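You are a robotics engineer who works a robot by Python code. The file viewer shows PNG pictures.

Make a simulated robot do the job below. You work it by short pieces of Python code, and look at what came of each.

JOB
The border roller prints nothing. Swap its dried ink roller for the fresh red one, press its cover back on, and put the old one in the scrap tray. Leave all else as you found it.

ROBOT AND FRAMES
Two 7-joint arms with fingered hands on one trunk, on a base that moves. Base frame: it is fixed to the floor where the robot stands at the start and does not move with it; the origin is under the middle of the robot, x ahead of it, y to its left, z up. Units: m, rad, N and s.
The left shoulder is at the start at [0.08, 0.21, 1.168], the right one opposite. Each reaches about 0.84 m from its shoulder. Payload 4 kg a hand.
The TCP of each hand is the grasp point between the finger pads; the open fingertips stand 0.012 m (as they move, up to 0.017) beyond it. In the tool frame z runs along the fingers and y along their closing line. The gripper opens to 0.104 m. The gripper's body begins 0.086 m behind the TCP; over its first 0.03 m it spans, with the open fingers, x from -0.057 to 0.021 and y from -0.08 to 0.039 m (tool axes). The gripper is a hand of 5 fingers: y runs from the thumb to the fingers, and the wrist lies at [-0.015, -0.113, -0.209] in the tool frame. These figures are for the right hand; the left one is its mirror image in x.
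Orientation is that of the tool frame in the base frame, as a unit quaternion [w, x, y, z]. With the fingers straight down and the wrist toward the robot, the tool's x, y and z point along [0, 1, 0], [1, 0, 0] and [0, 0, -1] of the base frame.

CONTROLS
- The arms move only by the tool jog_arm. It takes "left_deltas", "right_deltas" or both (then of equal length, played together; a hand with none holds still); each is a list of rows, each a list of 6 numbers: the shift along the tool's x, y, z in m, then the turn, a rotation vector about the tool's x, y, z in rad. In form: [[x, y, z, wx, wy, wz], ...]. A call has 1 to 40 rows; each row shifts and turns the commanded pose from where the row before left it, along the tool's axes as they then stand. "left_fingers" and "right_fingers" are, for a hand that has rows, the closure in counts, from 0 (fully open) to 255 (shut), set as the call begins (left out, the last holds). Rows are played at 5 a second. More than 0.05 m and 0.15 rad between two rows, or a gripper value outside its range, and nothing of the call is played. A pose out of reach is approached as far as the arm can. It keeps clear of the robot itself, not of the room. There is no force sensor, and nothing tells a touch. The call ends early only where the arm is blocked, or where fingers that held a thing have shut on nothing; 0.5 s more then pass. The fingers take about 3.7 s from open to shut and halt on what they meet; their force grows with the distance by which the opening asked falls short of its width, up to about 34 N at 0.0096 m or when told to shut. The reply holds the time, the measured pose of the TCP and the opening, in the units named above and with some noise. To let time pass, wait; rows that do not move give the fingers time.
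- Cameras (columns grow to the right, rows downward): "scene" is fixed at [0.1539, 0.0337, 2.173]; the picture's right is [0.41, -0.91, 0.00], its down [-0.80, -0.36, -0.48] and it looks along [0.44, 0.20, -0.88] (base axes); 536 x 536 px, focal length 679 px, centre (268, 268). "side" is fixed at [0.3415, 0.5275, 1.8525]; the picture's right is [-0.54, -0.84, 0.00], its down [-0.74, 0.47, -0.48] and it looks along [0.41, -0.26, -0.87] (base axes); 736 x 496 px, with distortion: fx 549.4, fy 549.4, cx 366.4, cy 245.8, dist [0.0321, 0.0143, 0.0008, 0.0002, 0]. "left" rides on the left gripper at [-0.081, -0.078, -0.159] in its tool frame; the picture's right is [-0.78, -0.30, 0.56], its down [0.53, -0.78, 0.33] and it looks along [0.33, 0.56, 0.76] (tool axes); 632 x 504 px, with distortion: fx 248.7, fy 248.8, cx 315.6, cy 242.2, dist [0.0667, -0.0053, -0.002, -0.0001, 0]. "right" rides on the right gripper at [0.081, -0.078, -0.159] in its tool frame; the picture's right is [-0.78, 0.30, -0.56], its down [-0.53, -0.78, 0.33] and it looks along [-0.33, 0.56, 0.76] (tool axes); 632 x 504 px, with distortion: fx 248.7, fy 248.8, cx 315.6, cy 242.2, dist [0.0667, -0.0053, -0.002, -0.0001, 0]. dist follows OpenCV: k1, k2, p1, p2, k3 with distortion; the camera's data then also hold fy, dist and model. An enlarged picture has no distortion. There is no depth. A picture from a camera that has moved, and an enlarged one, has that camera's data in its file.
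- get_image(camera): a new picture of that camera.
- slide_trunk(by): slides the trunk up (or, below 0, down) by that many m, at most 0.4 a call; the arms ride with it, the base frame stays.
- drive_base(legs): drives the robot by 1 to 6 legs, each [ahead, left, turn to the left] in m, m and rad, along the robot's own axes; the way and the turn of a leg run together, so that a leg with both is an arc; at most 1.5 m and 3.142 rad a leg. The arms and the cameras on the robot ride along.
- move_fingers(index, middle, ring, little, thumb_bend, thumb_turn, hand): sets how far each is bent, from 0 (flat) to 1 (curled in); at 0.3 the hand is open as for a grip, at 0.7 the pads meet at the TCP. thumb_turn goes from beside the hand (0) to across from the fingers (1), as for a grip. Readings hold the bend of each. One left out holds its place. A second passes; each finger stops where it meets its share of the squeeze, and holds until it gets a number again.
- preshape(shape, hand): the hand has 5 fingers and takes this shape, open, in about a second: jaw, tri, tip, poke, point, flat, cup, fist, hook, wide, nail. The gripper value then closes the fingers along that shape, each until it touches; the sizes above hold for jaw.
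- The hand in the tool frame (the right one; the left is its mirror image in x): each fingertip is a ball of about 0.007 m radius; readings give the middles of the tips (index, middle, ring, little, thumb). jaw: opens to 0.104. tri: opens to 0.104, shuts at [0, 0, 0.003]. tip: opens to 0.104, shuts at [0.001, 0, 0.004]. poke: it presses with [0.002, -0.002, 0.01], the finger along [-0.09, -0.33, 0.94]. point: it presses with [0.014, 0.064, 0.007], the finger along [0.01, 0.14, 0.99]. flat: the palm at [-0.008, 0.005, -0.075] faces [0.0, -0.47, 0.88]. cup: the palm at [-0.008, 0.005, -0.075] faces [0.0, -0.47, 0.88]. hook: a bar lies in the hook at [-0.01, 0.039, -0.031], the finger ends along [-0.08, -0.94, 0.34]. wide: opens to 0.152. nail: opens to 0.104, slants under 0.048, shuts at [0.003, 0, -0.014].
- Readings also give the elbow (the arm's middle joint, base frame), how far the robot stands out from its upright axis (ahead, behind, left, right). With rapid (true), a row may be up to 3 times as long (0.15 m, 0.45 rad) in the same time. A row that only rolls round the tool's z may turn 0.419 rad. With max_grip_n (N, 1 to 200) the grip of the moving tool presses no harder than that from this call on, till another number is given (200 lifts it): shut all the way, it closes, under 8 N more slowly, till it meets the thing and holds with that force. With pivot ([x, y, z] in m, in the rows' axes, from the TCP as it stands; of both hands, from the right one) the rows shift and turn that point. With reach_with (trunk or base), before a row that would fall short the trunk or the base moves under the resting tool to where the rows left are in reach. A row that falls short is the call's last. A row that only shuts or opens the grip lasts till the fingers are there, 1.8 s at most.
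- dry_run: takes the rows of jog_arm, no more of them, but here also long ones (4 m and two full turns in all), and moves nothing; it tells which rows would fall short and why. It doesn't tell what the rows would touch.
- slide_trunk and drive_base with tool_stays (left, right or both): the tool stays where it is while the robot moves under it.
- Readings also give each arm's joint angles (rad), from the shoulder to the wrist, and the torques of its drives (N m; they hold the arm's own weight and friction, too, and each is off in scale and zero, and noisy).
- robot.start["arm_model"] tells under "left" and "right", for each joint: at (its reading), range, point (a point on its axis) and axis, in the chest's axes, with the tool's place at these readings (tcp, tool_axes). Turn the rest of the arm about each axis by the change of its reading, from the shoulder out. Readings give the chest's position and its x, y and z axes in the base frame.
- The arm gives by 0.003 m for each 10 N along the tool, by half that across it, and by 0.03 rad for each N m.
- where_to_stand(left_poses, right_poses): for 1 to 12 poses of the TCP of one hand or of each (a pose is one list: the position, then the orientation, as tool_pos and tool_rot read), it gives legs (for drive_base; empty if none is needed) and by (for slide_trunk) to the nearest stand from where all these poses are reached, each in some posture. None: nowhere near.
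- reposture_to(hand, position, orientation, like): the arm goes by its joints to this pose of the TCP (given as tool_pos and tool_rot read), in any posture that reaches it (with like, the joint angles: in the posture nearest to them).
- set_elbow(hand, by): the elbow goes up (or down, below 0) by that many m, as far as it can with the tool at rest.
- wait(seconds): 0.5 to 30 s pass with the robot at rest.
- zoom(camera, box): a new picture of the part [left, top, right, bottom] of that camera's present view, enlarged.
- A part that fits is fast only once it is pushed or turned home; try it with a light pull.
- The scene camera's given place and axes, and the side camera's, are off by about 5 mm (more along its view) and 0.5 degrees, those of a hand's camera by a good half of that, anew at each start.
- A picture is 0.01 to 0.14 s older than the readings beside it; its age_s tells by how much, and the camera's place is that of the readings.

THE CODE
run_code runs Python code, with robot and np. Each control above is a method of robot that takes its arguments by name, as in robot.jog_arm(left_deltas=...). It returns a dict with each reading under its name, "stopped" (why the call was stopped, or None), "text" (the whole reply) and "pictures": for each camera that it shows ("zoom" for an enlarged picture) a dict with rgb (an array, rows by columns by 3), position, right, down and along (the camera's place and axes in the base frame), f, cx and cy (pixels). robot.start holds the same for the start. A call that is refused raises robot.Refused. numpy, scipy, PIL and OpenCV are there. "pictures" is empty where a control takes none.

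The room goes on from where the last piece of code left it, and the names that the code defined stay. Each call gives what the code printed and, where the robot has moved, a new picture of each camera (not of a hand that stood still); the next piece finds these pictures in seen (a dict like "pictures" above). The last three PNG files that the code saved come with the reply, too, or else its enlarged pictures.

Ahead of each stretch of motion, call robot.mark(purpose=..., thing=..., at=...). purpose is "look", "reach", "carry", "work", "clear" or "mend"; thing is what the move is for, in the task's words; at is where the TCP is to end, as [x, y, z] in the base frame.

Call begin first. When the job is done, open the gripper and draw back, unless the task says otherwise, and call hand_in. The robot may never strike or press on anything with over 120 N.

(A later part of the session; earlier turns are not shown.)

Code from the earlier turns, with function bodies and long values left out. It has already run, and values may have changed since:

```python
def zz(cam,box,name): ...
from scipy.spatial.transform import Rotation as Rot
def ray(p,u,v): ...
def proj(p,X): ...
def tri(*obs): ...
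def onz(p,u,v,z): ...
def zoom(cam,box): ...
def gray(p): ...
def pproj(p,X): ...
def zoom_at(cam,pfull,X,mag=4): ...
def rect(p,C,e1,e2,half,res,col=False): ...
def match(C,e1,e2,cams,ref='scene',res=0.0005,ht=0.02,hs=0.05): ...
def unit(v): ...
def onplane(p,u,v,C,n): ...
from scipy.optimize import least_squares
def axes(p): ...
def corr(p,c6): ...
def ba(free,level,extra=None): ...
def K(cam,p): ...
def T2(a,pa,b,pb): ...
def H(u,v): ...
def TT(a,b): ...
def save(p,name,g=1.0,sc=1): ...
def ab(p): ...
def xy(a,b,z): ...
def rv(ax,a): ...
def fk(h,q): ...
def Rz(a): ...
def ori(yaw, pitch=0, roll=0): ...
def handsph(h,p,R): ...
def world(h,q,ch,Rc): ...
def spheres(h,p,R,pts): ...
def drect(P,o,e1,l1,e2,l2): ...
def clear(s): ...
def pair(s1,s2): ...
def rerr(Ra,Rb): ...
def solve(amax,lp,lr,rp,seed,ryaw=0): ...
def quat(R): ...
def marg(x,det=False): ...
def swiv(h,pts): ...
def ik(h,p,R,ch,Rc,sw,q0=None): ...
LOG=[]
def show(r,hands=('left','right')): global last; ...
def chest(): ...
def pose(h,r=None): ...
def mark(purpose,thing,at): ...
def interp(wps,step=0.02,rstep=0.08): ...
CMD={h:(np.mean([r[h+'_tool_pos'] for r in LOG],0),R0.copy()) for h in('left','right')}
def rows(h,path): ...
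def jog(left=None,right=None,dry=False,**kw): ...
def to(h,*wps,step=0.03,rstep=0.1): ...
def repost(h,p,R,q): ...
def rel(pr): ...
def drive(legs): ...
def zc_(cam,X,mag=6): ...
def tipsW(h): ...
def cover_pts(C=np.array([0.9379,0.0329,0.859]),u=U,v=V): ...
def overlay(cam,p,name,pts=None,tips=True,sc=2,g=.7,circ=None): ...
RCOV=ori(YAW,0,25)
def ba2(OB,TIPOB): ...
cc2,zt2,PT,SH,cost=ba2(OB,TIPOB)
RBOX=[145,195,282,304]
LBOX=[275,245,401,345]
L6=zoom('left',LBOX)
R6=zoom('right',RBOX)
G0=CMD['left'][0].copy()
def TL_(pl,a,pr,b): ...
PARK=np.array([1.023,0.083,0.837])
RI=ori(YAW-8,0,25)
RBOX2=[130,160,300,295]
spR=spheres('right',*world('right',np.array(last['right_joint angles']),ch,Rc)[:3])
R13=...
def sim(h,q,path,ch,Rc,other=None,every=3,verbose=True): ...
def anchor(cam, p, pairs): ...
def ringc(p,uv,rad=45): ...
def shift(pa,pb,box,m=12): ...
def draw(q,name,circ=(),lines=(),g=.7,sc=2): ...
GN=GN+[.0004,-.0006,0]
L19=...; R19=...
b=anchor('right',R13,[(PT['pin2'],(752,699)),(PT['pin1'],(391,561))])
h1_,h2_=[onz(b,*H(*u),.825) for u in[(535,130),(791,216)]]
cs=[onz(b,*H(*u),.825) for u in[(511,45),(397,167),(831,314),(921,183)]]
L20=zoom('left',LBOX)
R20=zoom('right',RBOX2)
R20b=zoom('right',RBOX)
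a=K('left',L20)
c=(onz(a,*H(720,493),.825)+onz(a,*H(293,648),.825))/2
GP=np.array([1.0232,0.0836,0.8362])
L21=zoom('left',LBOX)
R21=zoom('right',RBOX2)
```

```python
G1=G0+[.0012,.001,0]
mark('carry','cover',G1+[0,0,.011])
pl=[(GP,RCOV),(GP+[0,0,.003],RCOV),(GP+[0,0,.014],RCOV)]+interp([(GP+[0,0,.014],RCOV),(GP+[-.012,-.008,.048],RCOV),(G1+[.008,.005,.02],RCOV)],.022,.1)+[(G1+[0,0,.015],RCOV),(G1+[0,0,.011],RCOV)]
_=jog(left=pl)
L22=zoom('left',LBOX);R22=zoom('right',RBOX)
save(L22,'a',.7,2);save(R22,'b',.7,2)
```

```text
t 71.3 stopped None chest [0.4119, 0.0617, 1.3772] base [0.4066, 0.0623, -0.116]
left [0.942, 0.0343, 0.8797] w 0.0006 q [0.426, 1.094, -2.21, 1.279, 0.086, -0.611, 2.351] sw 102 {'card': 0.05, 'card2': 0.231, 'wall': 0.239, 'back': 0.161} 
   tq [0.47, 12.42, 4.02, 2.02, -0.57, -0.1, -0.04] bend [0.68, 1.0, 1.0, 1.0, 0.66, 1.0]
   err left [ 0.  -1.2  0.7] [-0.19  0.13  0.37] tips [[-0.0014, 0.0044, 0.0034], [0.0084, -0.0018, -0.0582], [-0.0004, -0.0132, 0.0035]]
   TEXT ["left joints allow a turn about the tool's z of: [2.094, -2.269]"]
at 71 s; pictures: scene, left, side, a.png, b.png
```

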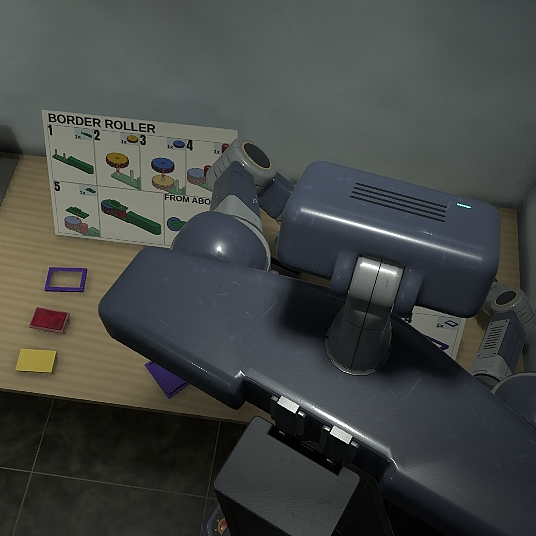

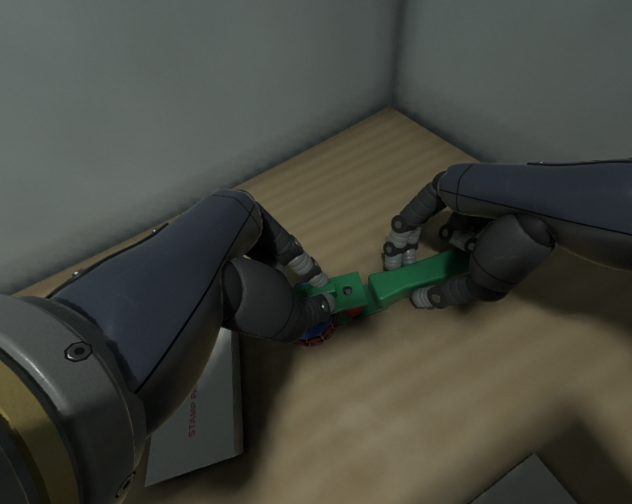

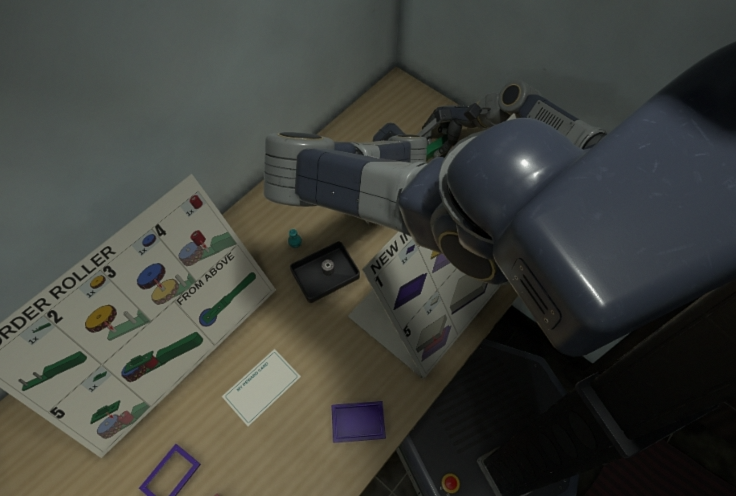

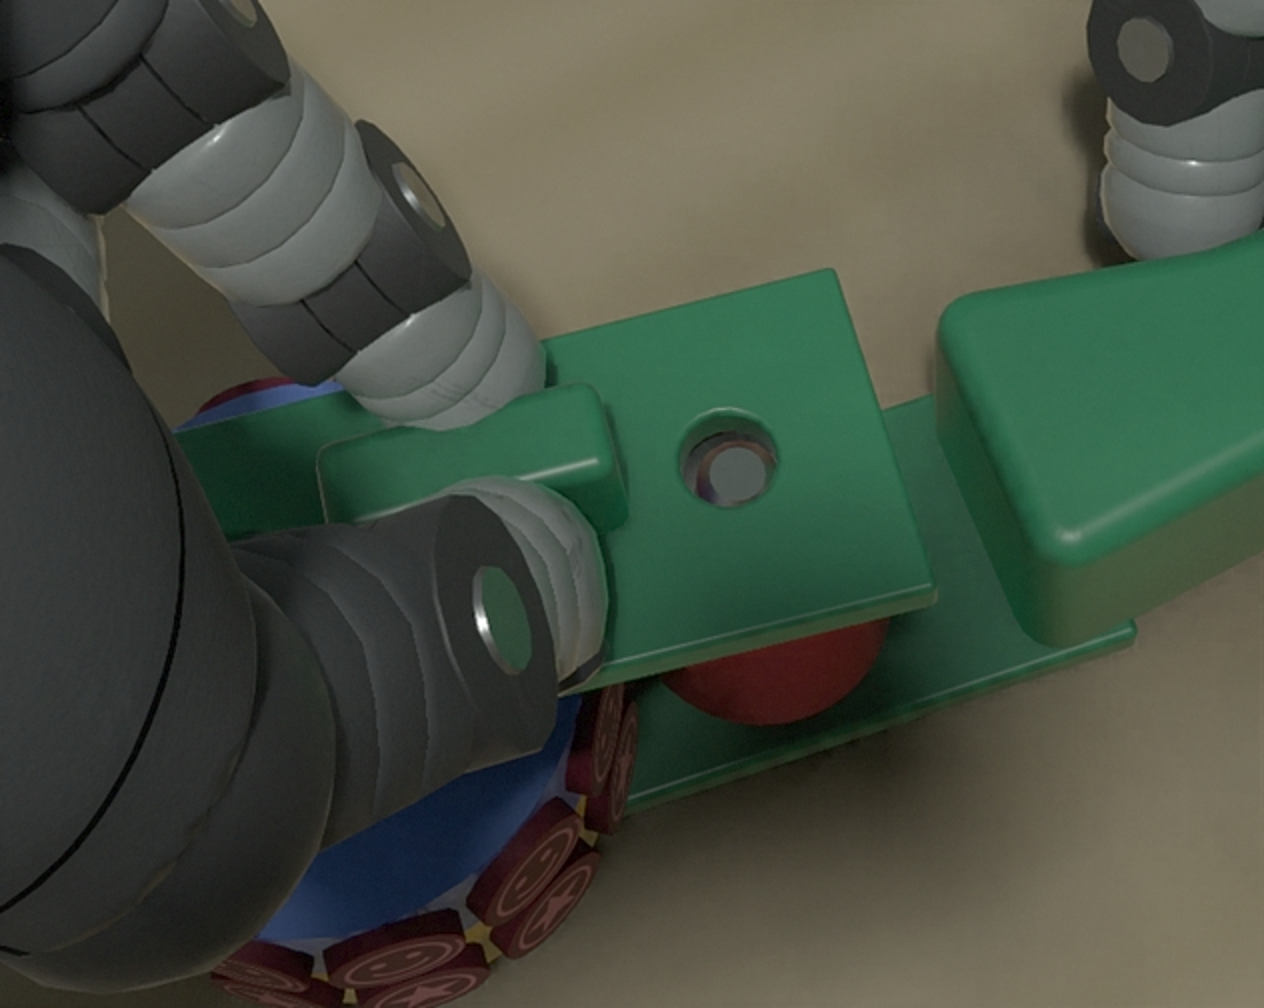

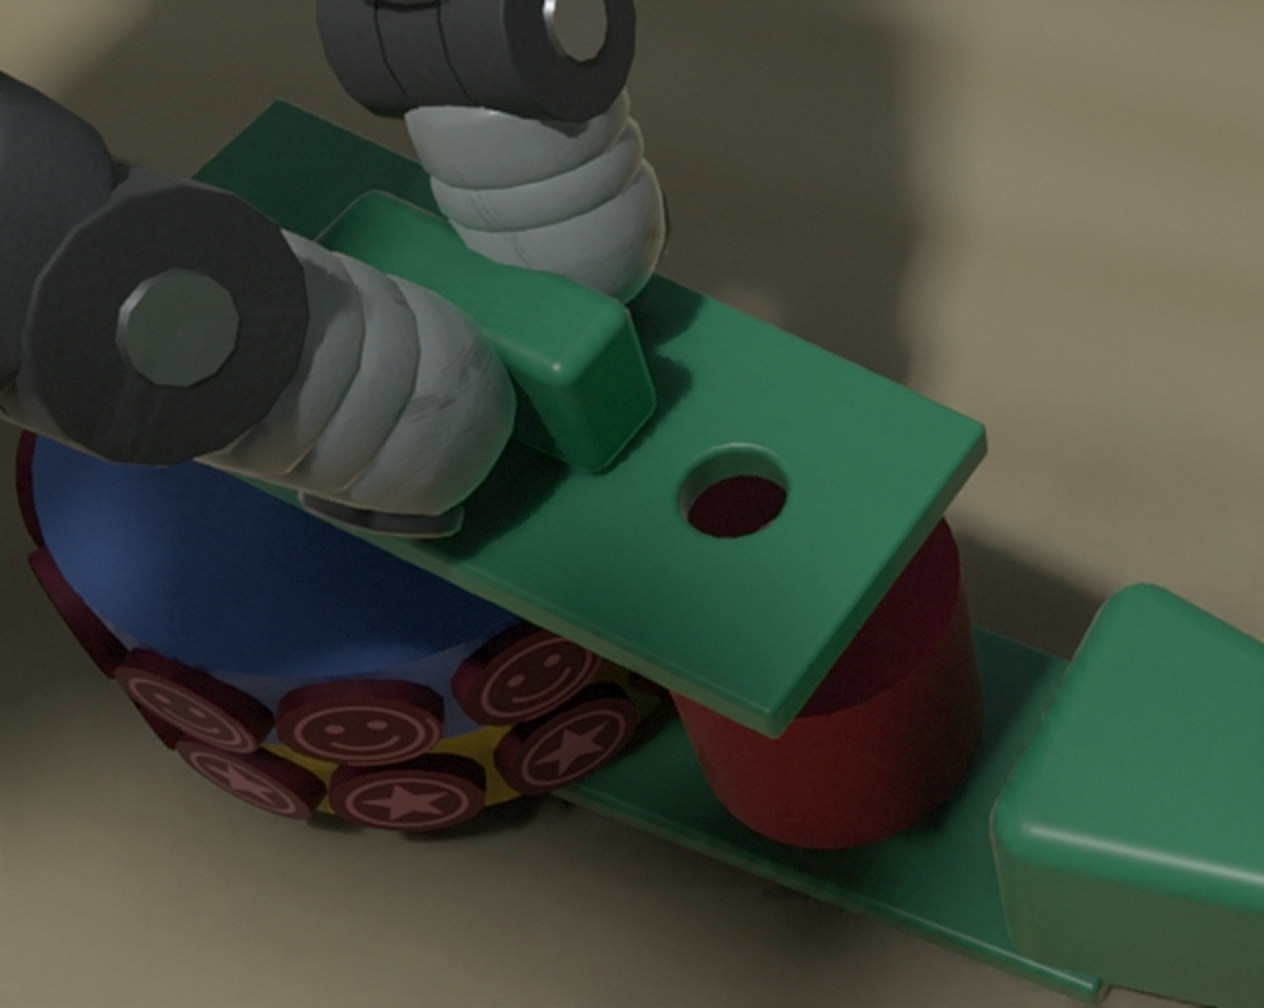

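```python
a6=anchor('left',L6,[(PT['pin2'],(704,420))]);b6=anchor('right',R6,[(PT['pin2'],(802,548))])
ZC=PT['pin2'][2]-.001
seatL=dict(FR=(792,231),NR=(918,533),hole=(706,423),fin=(578,438));seatR=dict(FR=(1030,476),NR=(864,759),hole=(804,554),fin=(640,454),FL=(328,213))
zz_=lambda k:ZC+(.0115 if k=='fin' else 0)
ML={k:onz(a6,*H(*v),zz_(k)) for k,v in seatL.items()};MR={k:onz(b6,*H(*v),zz_(k)) for k,v in seatR.items()}
for k in ML: print(k,(ML[k]-MR[k])*1000)
EF=onz(a6,*H(192,436),ZC);C0=(PT['pin1']+PT['pin2'])/2;C0[2]=ZC
def fitcover(a,b,ol,orr,far=None):
    def res(x):
        T=lambda X:Rot.from_rotvec(x[3:]).apply(X-C0)+C0+x[:3]
        r=[(pproj(a,T(ML[k]))-H(*v))*(.4 if k=='fin' else 1) for k,v in ol.items()]+[(pproj(b,T(MR[k]))-H(*v))*(.4 if k=='fin' else 1) for k,v in orr.items()]
        if far is not None:
            p,q=pproj(a,T(ML['FR'])),pproj(a,T(EF));d=unit(q-p);w=np.array(H(*far))-p;r.append([d[0]*w[1]-d[1]*w[0]])
        return np.concatenate(r)
    s=least_squares(res,np.zeros(6),x_scale=[.001]*3+[.02]*3);print('shift mm',s.x[:3]*1000,'rot deg',np.degrees(s.x[3:]),'res',s.fun.round(1));return s.x
sh=shift(R20b,R22,(280,680,640,840));print(sh)
a=anchor('left',L22,[(PT['pin2'],(738,474))]);b=anchor('right',R22,[(PT['pin2'],np.array([790,549])+sh)])
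x=fitcover(a,b,dict(FR=(833,268),NR=(933,586),hole=(728,457),fin=(594,461)),dict(FR=(986,428),NR=(772,714),hole=(733,490),fin=(558,368),FL=(276,99)),(176,432))
```

```text
FR [0.1036 0.183  0.    ]
NR [-0.1272  0.2149  0.    ]
hole [ 0.0932 -0.1444  0.    ]
fin [-0.0681 -0.1167  0.    ]
[-2.2573 -4.812 ]
shift mm [-1.0343  0.9974 12.1437] rot deg [ 0.5767  0.5773 -4.8185] res [-0.2  0.3  0.2  0.   0.2 -0.6  0.2  0.  -1.1 -0.3 -0.  -0.2  0.3  0.5  0.3  0.1  0.5 -0.6  0.7]
at 71 s; pictures: none, as the robot has not moved
```

```python
def corrected(x,h):
    p,R=CMD['left'];Ri=Rot.from_rotvec(-x[3:]).as_matrix();c=C0+x[:3]+[-.001,0,0]
    return (Ri@(p-c)+c-x[:3]+[0,0,h],Ri@R)
tg=corrected(x,.0068)
mark('carry','cover',tg[0])
_=jog(left=to('left',tg,step=.003,rstep=.05))
L23=zoom('left',LBOX);R23=zoom('right',RBOX)
save(L23,'a',.7,2);save(R23,'b',.7,2)
ch,Rc=chest();print(pair(spheres('left',*world('left',np.array(last['left_joint angles']),ch,Rc)[:3])[3:],spR[3:]).min())
```

```text
t 72.2 stopped None chest [0.4118, 0.0617, 1.3772] base [0.4065, 0.0623, -0.116]
left [0.9428, 0.0349, 0.8751] w 0.0006 q [0.428, 1.035, -2.169, 1.267, 0.042, -0.693, 2.393] sw 97 {'card': 0.042, 'card2': 0.229, 'wall': 0.234, 'back': 0.162} 
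   tq [-0.06, 11.35, 4.26, 2.13, -0.59, -0.27, 0.02] bend [0.68, 1.0, 1.0, 1.0, 0.66, 1.0]
   err left [0.  0.1 1.4] [-0.23 -0.16  0.4 ] tips [[-0.0014, 0.0044, 0.0034], [0.0084, -0.0018, -0.0582], [-0.0004, -0.0132, 0.0035]]
   TEXT ["left joints allow a turn about the tool's z of: [2.269, -2.269]"]
0.03604448025951629
at 72 s; pictures: scene, left, side, a.png, b.png
```

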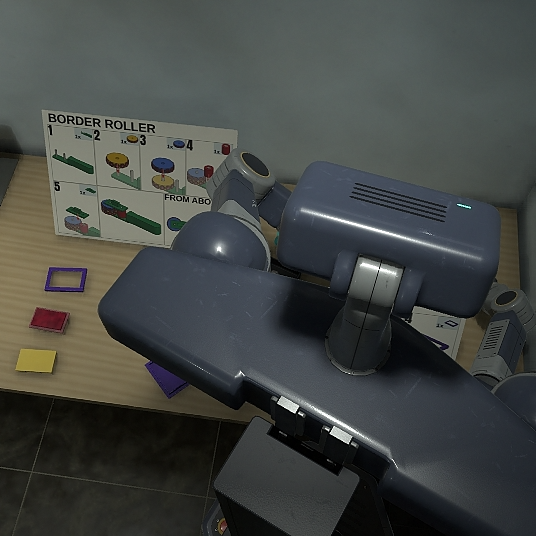

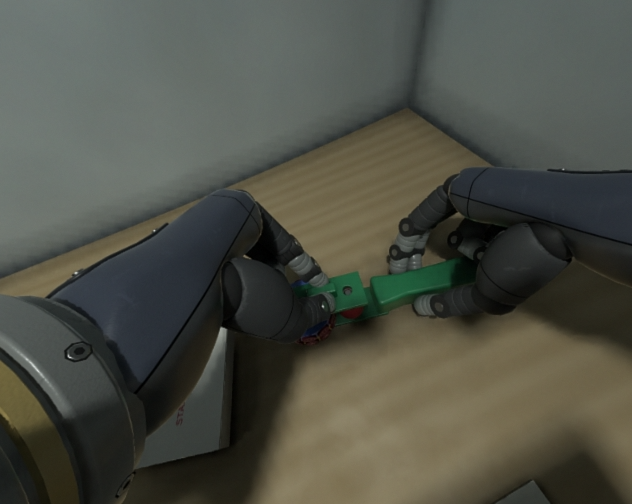

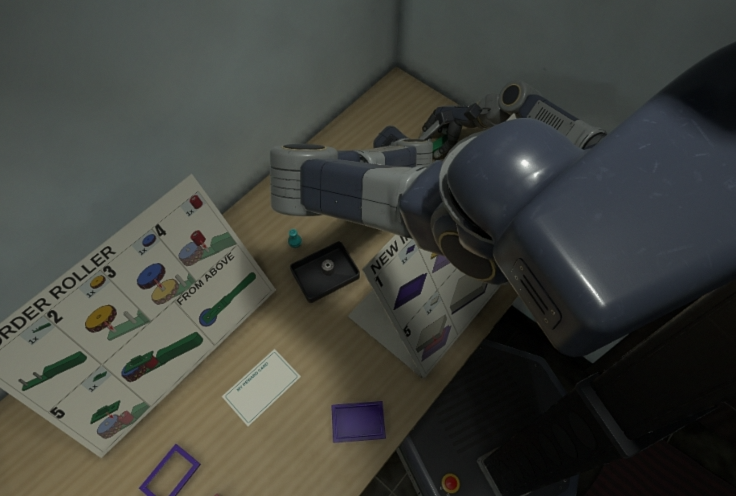

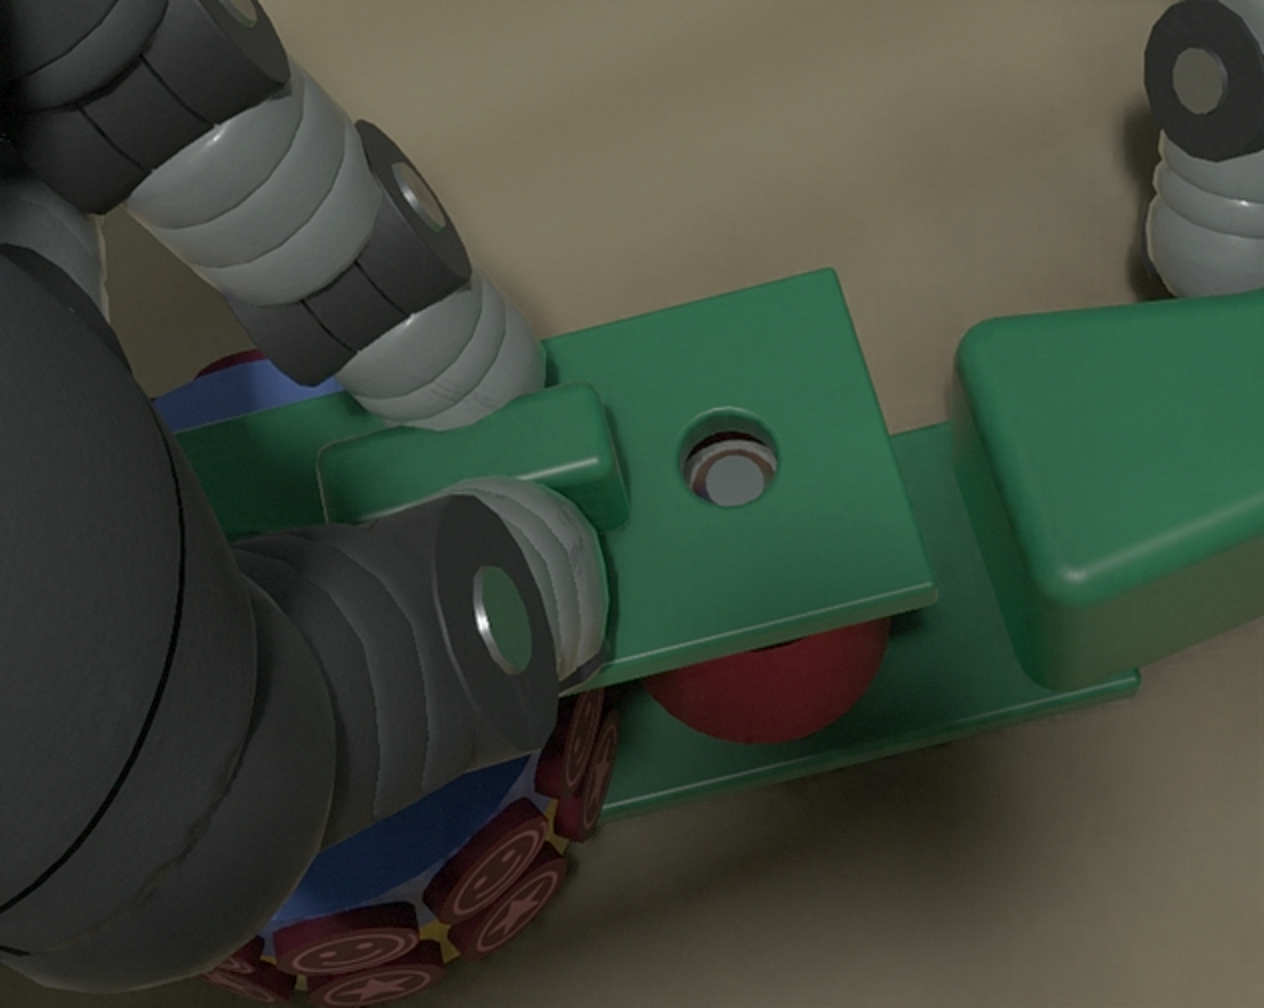

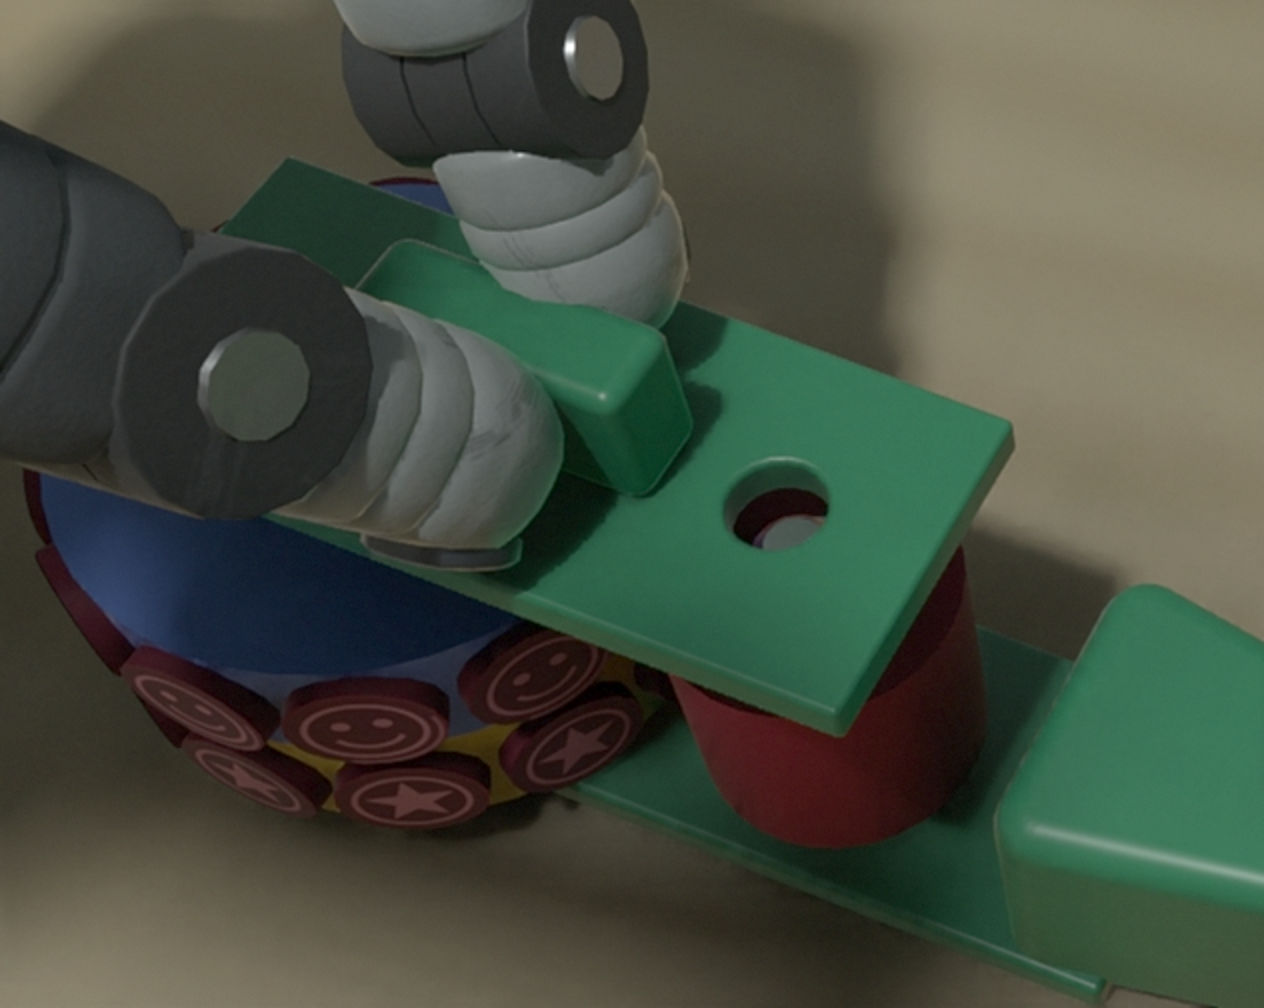

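```python
sh=shift(R20b,R23,(280,680,640,840));print(sh)
a=anchor('left',L23,[(PT['pin2'],(735,482))]);b=anchor('right',R23,[(PT['pin2'],np.array([790,549])+sh)])
x=fitcover(a,b,dict(FR=(833,268),NR=(933,586),hole=(728,457),fin=(594,461)),dict(FR=(1013,423),NR=(835,713),hole=(776,503),fin=(603,398),FL=(288,157)),(176,432))
if np.linalg.norm(x[:2])<.0012 and np.abs(x[3:]).max()<.025:
    GS,RS=corrected(x,0)
    mark('carry','cover',GS)
    _=jog(left=[(GS+[0,0,z],RS) for z in(.0055,.004,.002,0)])
    L24=zoom('left',LBOX);R24=zoom('right',RBOX)
    save(L24,'a',.7,2);save(R24,'b',.7,2)
```

```text
[ 3.2343 -6.4939]
shift mm [-0.2225  0.3221  6.7688] rot deg [-0.507  -0.4693 -0.1439] res [ 0.4  0.6 -0.4  0.5  0.4 -0.5  0.2  0.2 -1.3 -0.2  0.9 -0.4  0.1 -0.1 -0.  -0.2  0.2 -0.   0. ]
t 73.4 stopped None chest [0.4117, 0.0617, 1.3773] base [0.4066, 0.0623, -0.116]
left [0.9432, 0.0329, 0.868] w 0.0006 q [0.414, 1.023, -2.166, 1.243, 0.045, -0.684, 2.386] sw 97 {'card': 0.041, 'card2': 0.229, 'wall': 0.232, 'back': 0.163} 
   tq [-0.33, 10.53, 3.82, 1.94, -0.61, -0.18, -0.04] bend [0.68, 1.0, 1.0, 1.0, 0.66, 1.0]
   err left [ 0.1 -1.5  1.1] [-0.17 -0.35  0.2 ] tips [[-0.0014, 0.0044, 0.0034], [0.0084, -0.0018, -0.0582], [-0.0004, -0.0132, 0.0035]]
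   TEXT ["left joints allow a turn about the tool's z of: [2.094, -2.094]"]
at 73 s; pictures: scene, left, side, a.png, b.png
```

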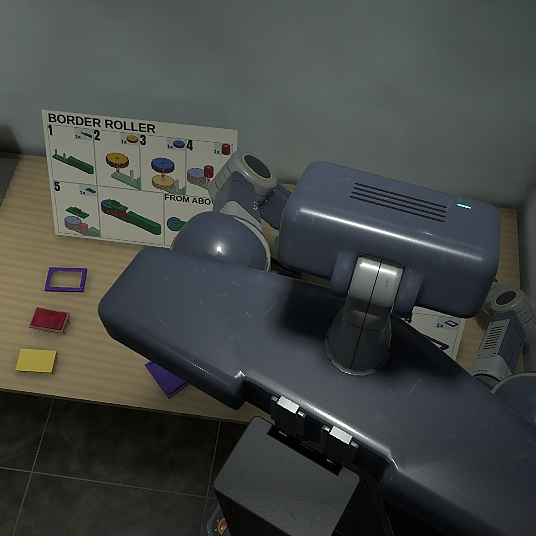

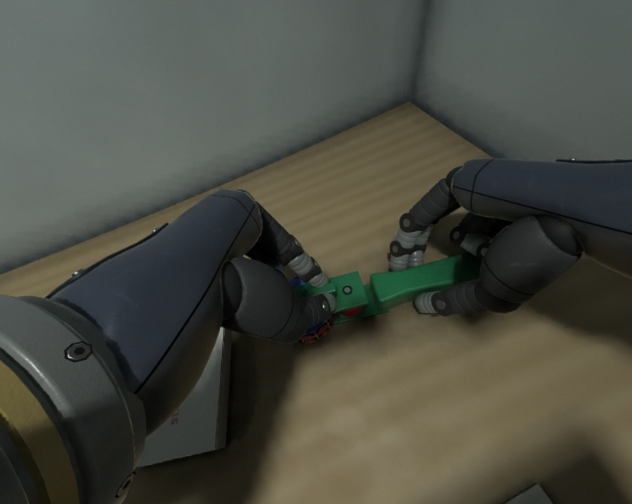

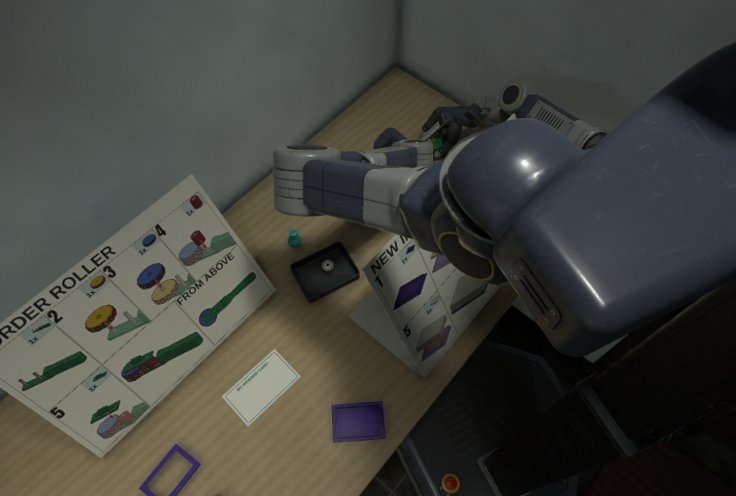

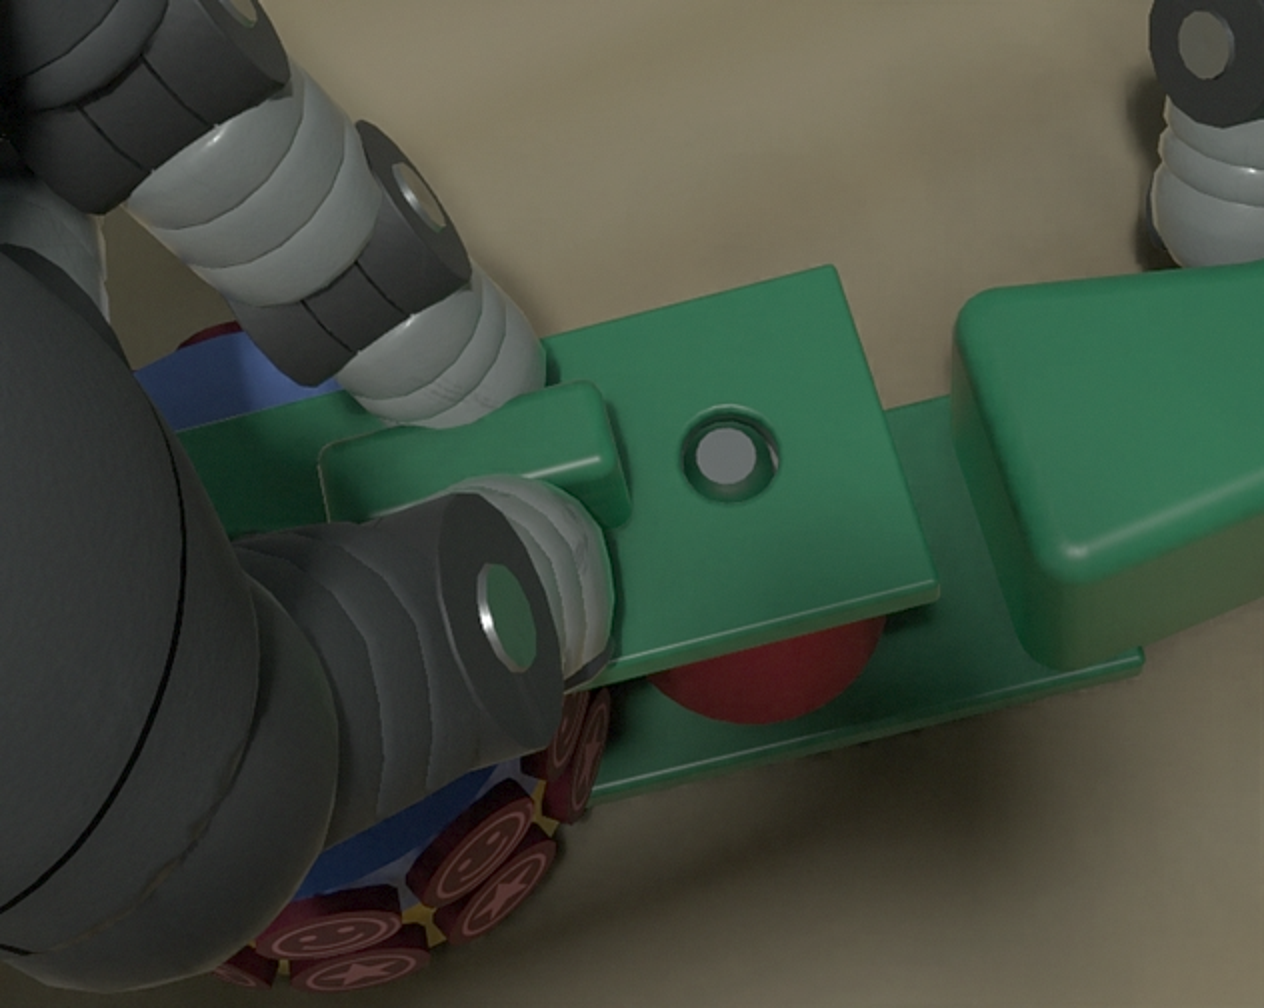

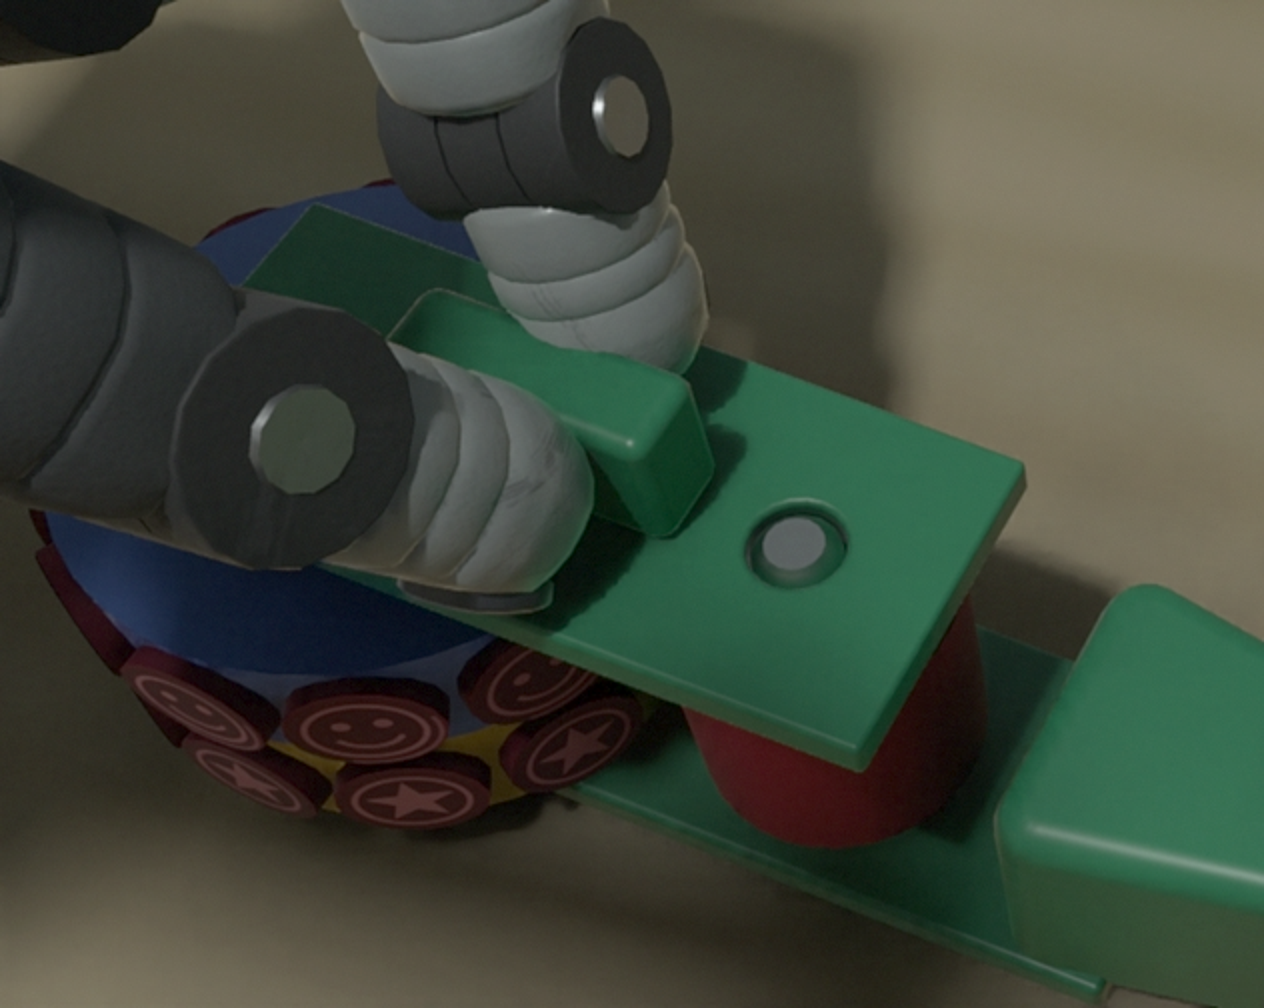

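```python
tq0=np.mean([r['left_joint torques'] for r in LOG[-3:-1]],0)
def force():
    ch,Rc=chest();a,B,pts,axs=world('left',np.array(last['left_joint angles']),ch,Rc);J=np.cross(axs,a-pts);w=1/np.array([.25,.55,.25,.3,.08,.08,.03])
    return -np.linalg.lstsq(J*w[:,None],(np.array(last['left_joint torques'])-tq0)*w,rcond=None)[0]
print(force())
mark('work','cover',GS-[0,0,.009])
_=jog(left=[(GS-[0,0,z],RS) for z in(.002,.004,.006,.008,.009,.009)])
print('force on hand',force())
L25=zoom('left',LBOX);R25=zoom('right',RBOX)
save(L25,'a',.7,2);save(R25,'b',.7,2)
```

```text
[-0.9965  1.1356  2.5714]
t 74.9 stopped None chest [0.4088, 0.0624, 1.38] base [0.4065, 0.0624, -0.116]
left [0.9426, 0.0342, 0.8672] w 0.0035 q [0.394, 1.031, -2.182, 1.218, 0.059, -0.665, 2.403] sw 99 {'card': 0.042, 'card2': 0.233, 'wall': 0.232, 'back': 0.163} 
   tq [-0.85, 7.29, 0.7, 0.4, 0.18, 0.29, -0.31] bend [0.7, 1.0, 1.0, 1.0, 0.66, 1.0]
   err left [-0.5 -0.2  9.3] [-0.35 -0.04  0.13] tips [[-0.0042, 0.0041, 0.0045], [0.0084, -0.0018, -0.0582], [-0.0013, -0.013, 0.0027]]
   TEXT ["left joints allow a turn about the tool's z of: [0.698, -2.094]"]
force on hand [-3.628   4.3854 17.7488]
at 75 s; pictures: scene, side, a.png, b.png
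```

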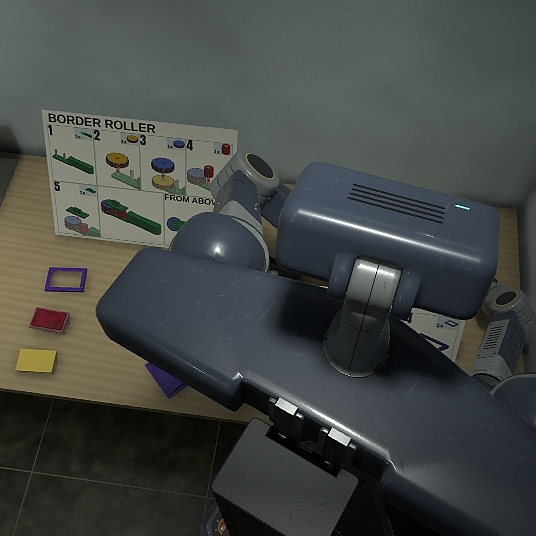

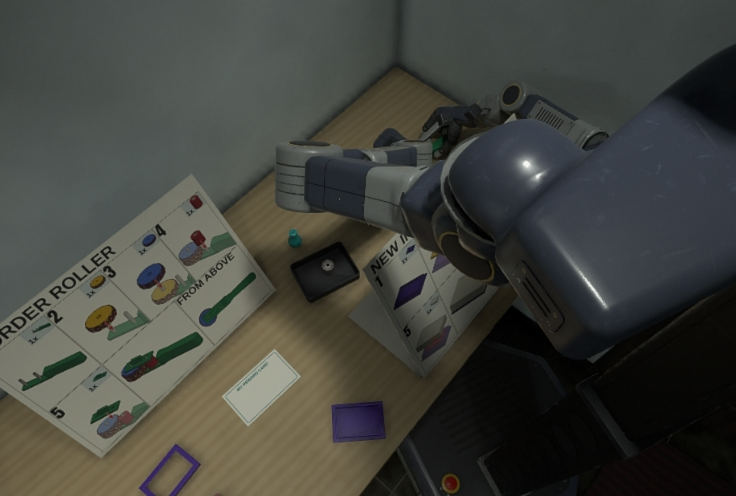

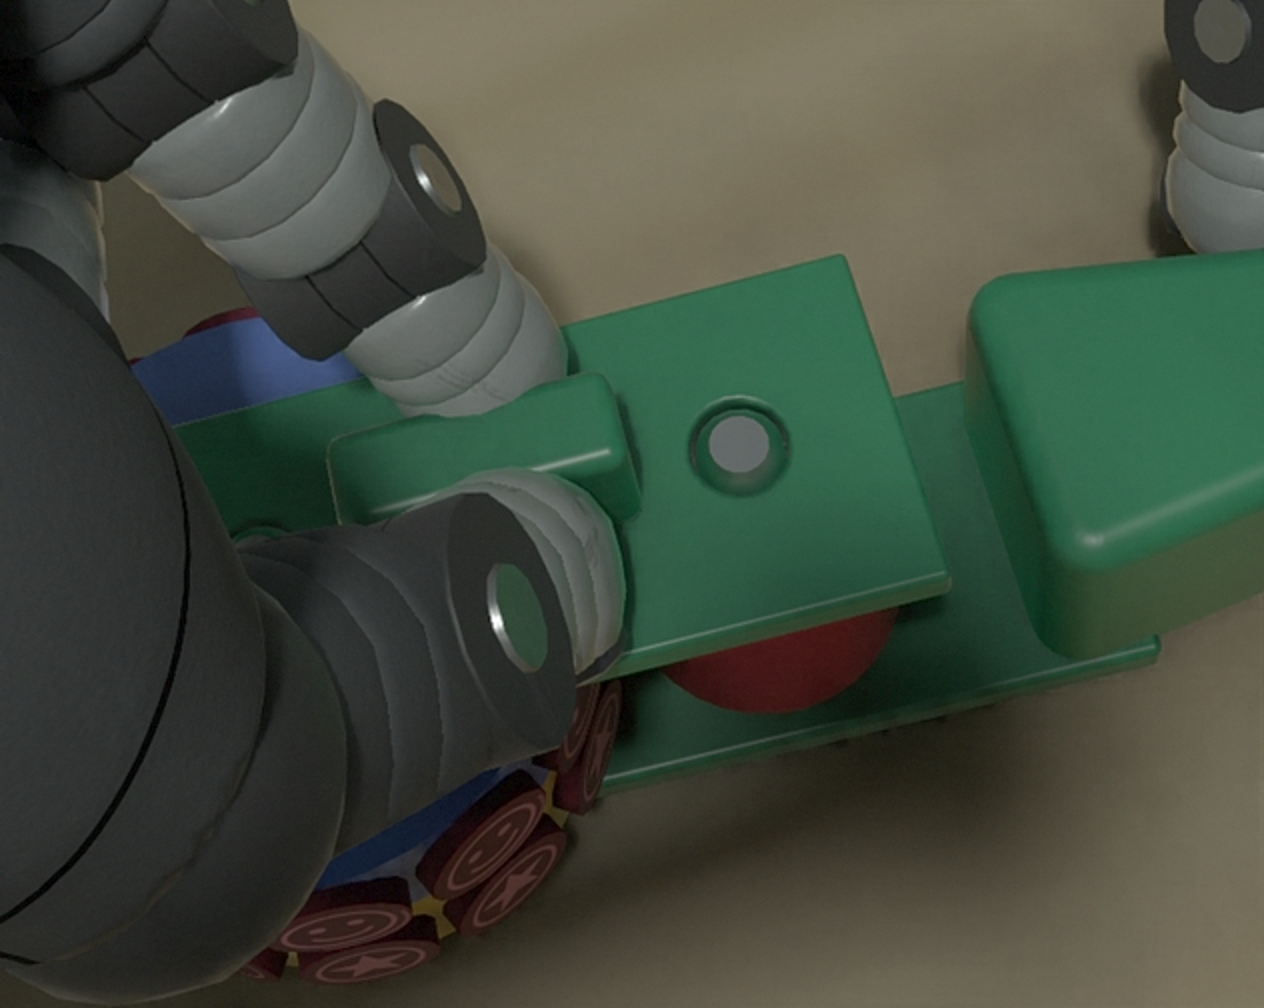

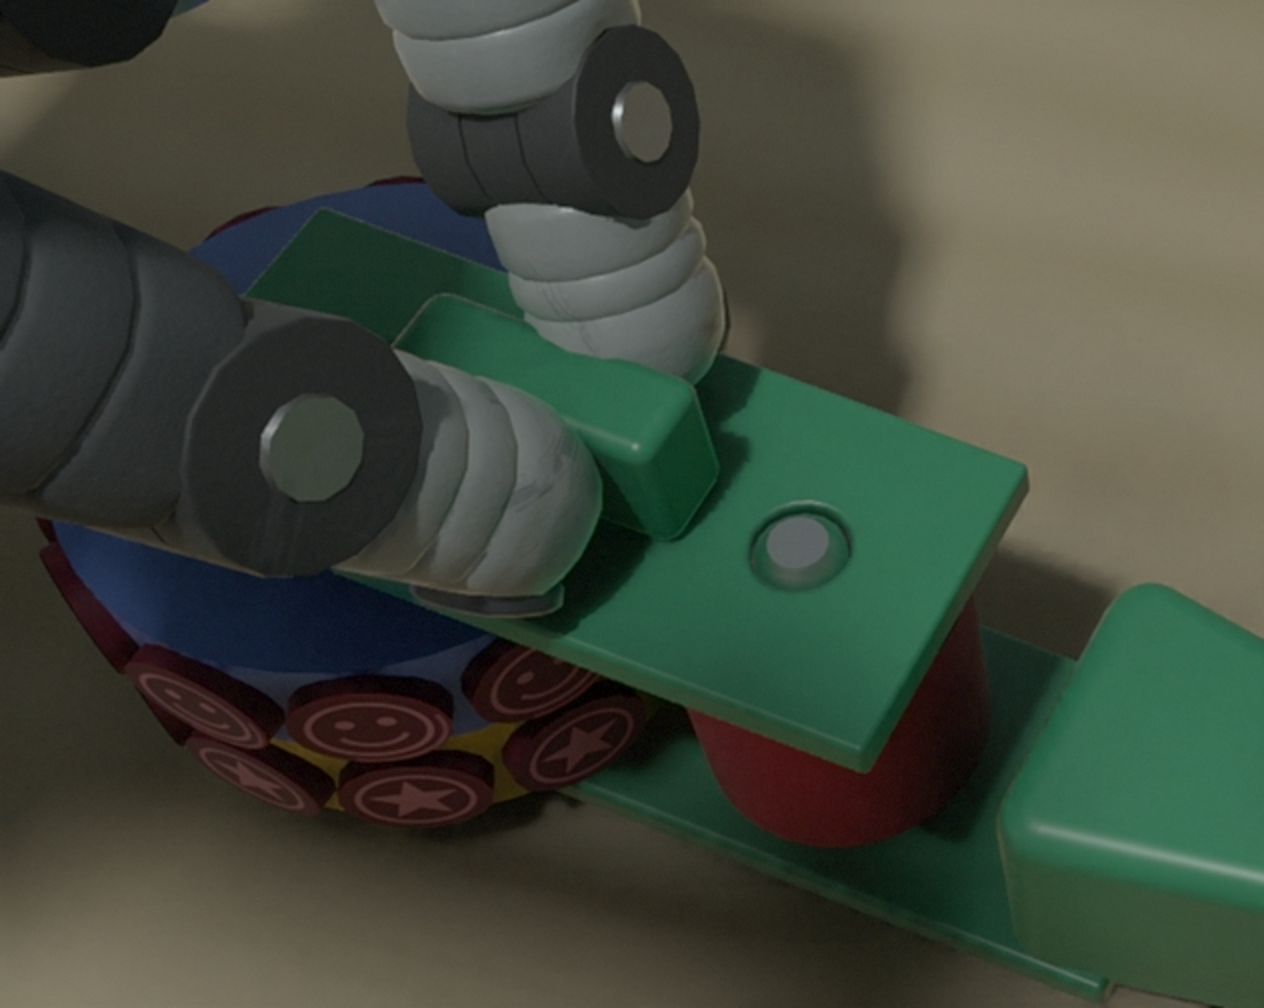

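```python
def seatcheck(R):
    body=shift(R6,R,(290,700,640,840));print('body',body,'cover rel. to body: FR',shift(R6,R,(930,430,1060,540))-body,'NR',shift(R6,R,(790,715,885,775))-body,'FL',shift(R6,R,(300,195,380,250))-body,'pin+hole',shift(R6,R,(745,500,865,605))-body)
seatcheck(R24);seatcheck(R25)
mark('work','cover',GS+[0,0,.002])
_=jog(left=[(GS+[0,0,z],RS) for z in(-.005,-.002,0,.001,.002,.002)])
print('force on hand',force())
L26=zoom('left',LBOX);R26=zoom('right',RBOX);seatcheck(R26)
save(L26,'a',.7,2);save(R26,'b',.7,2)
```

```text
body [-9.1039 -6.6113] cover rel. to body: FR [ 3.1855 -4.8449] NR [ 2.7053 -3.7307] FL [ 4.3074 -1.3809] pin+hole [ 2.2501 -1.0579]
body [-5.7275 -8.2821] cover rel. to body: FR [ 1.8986 -0.2461] NR [ 3.1216 -1.2429] FL [-0.625   1.5589] pin+hole [2.2068 1.0778]
t 76.2 stopped None chest [0.4097, 0.0607, 1.3804] base [0.4066, 0.0623, -0.116]
left [0.9431, 0.0338, 0.869] w 0.0033 q [0.401, 1.033, -2.178, 1.237, 0.061, -0.684, 2.395] sw 98 {'card': 0.04, 'card2': 0.233, 'wall': 0.231, 'back': 0.165} 
   tq [-0.59, 12.69, 5.28, 3.07, -0.96, 0.31, 0.06] bend [0.7, 1.0, 1.0, 1.0, 0.66, 1.0]
   err left [ 0.  -0.6  0.1] [-0.01 -0.16  0.24] tips [[-0.0042, 0.0041, 0.0045], [0.0084, -0.0018, -0.0582], [-0.0013, -0.013, 0.0027]]
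   TEXT ["left joints allow a turn about the tool's z of: [2.094, -2.094]"]
force on hand [ 0.1836  2.0618 -2.7869]
body [-12.2583  -6.4386] cover rel. to body: FR [ 7.4076 -1.9811] NR [8.9235 0.0039] FL [-2.1489 -3.4434] pin+hole [6.1493 0.2413]
at 76 s; pictures: scene, side, a.png, b.png
```

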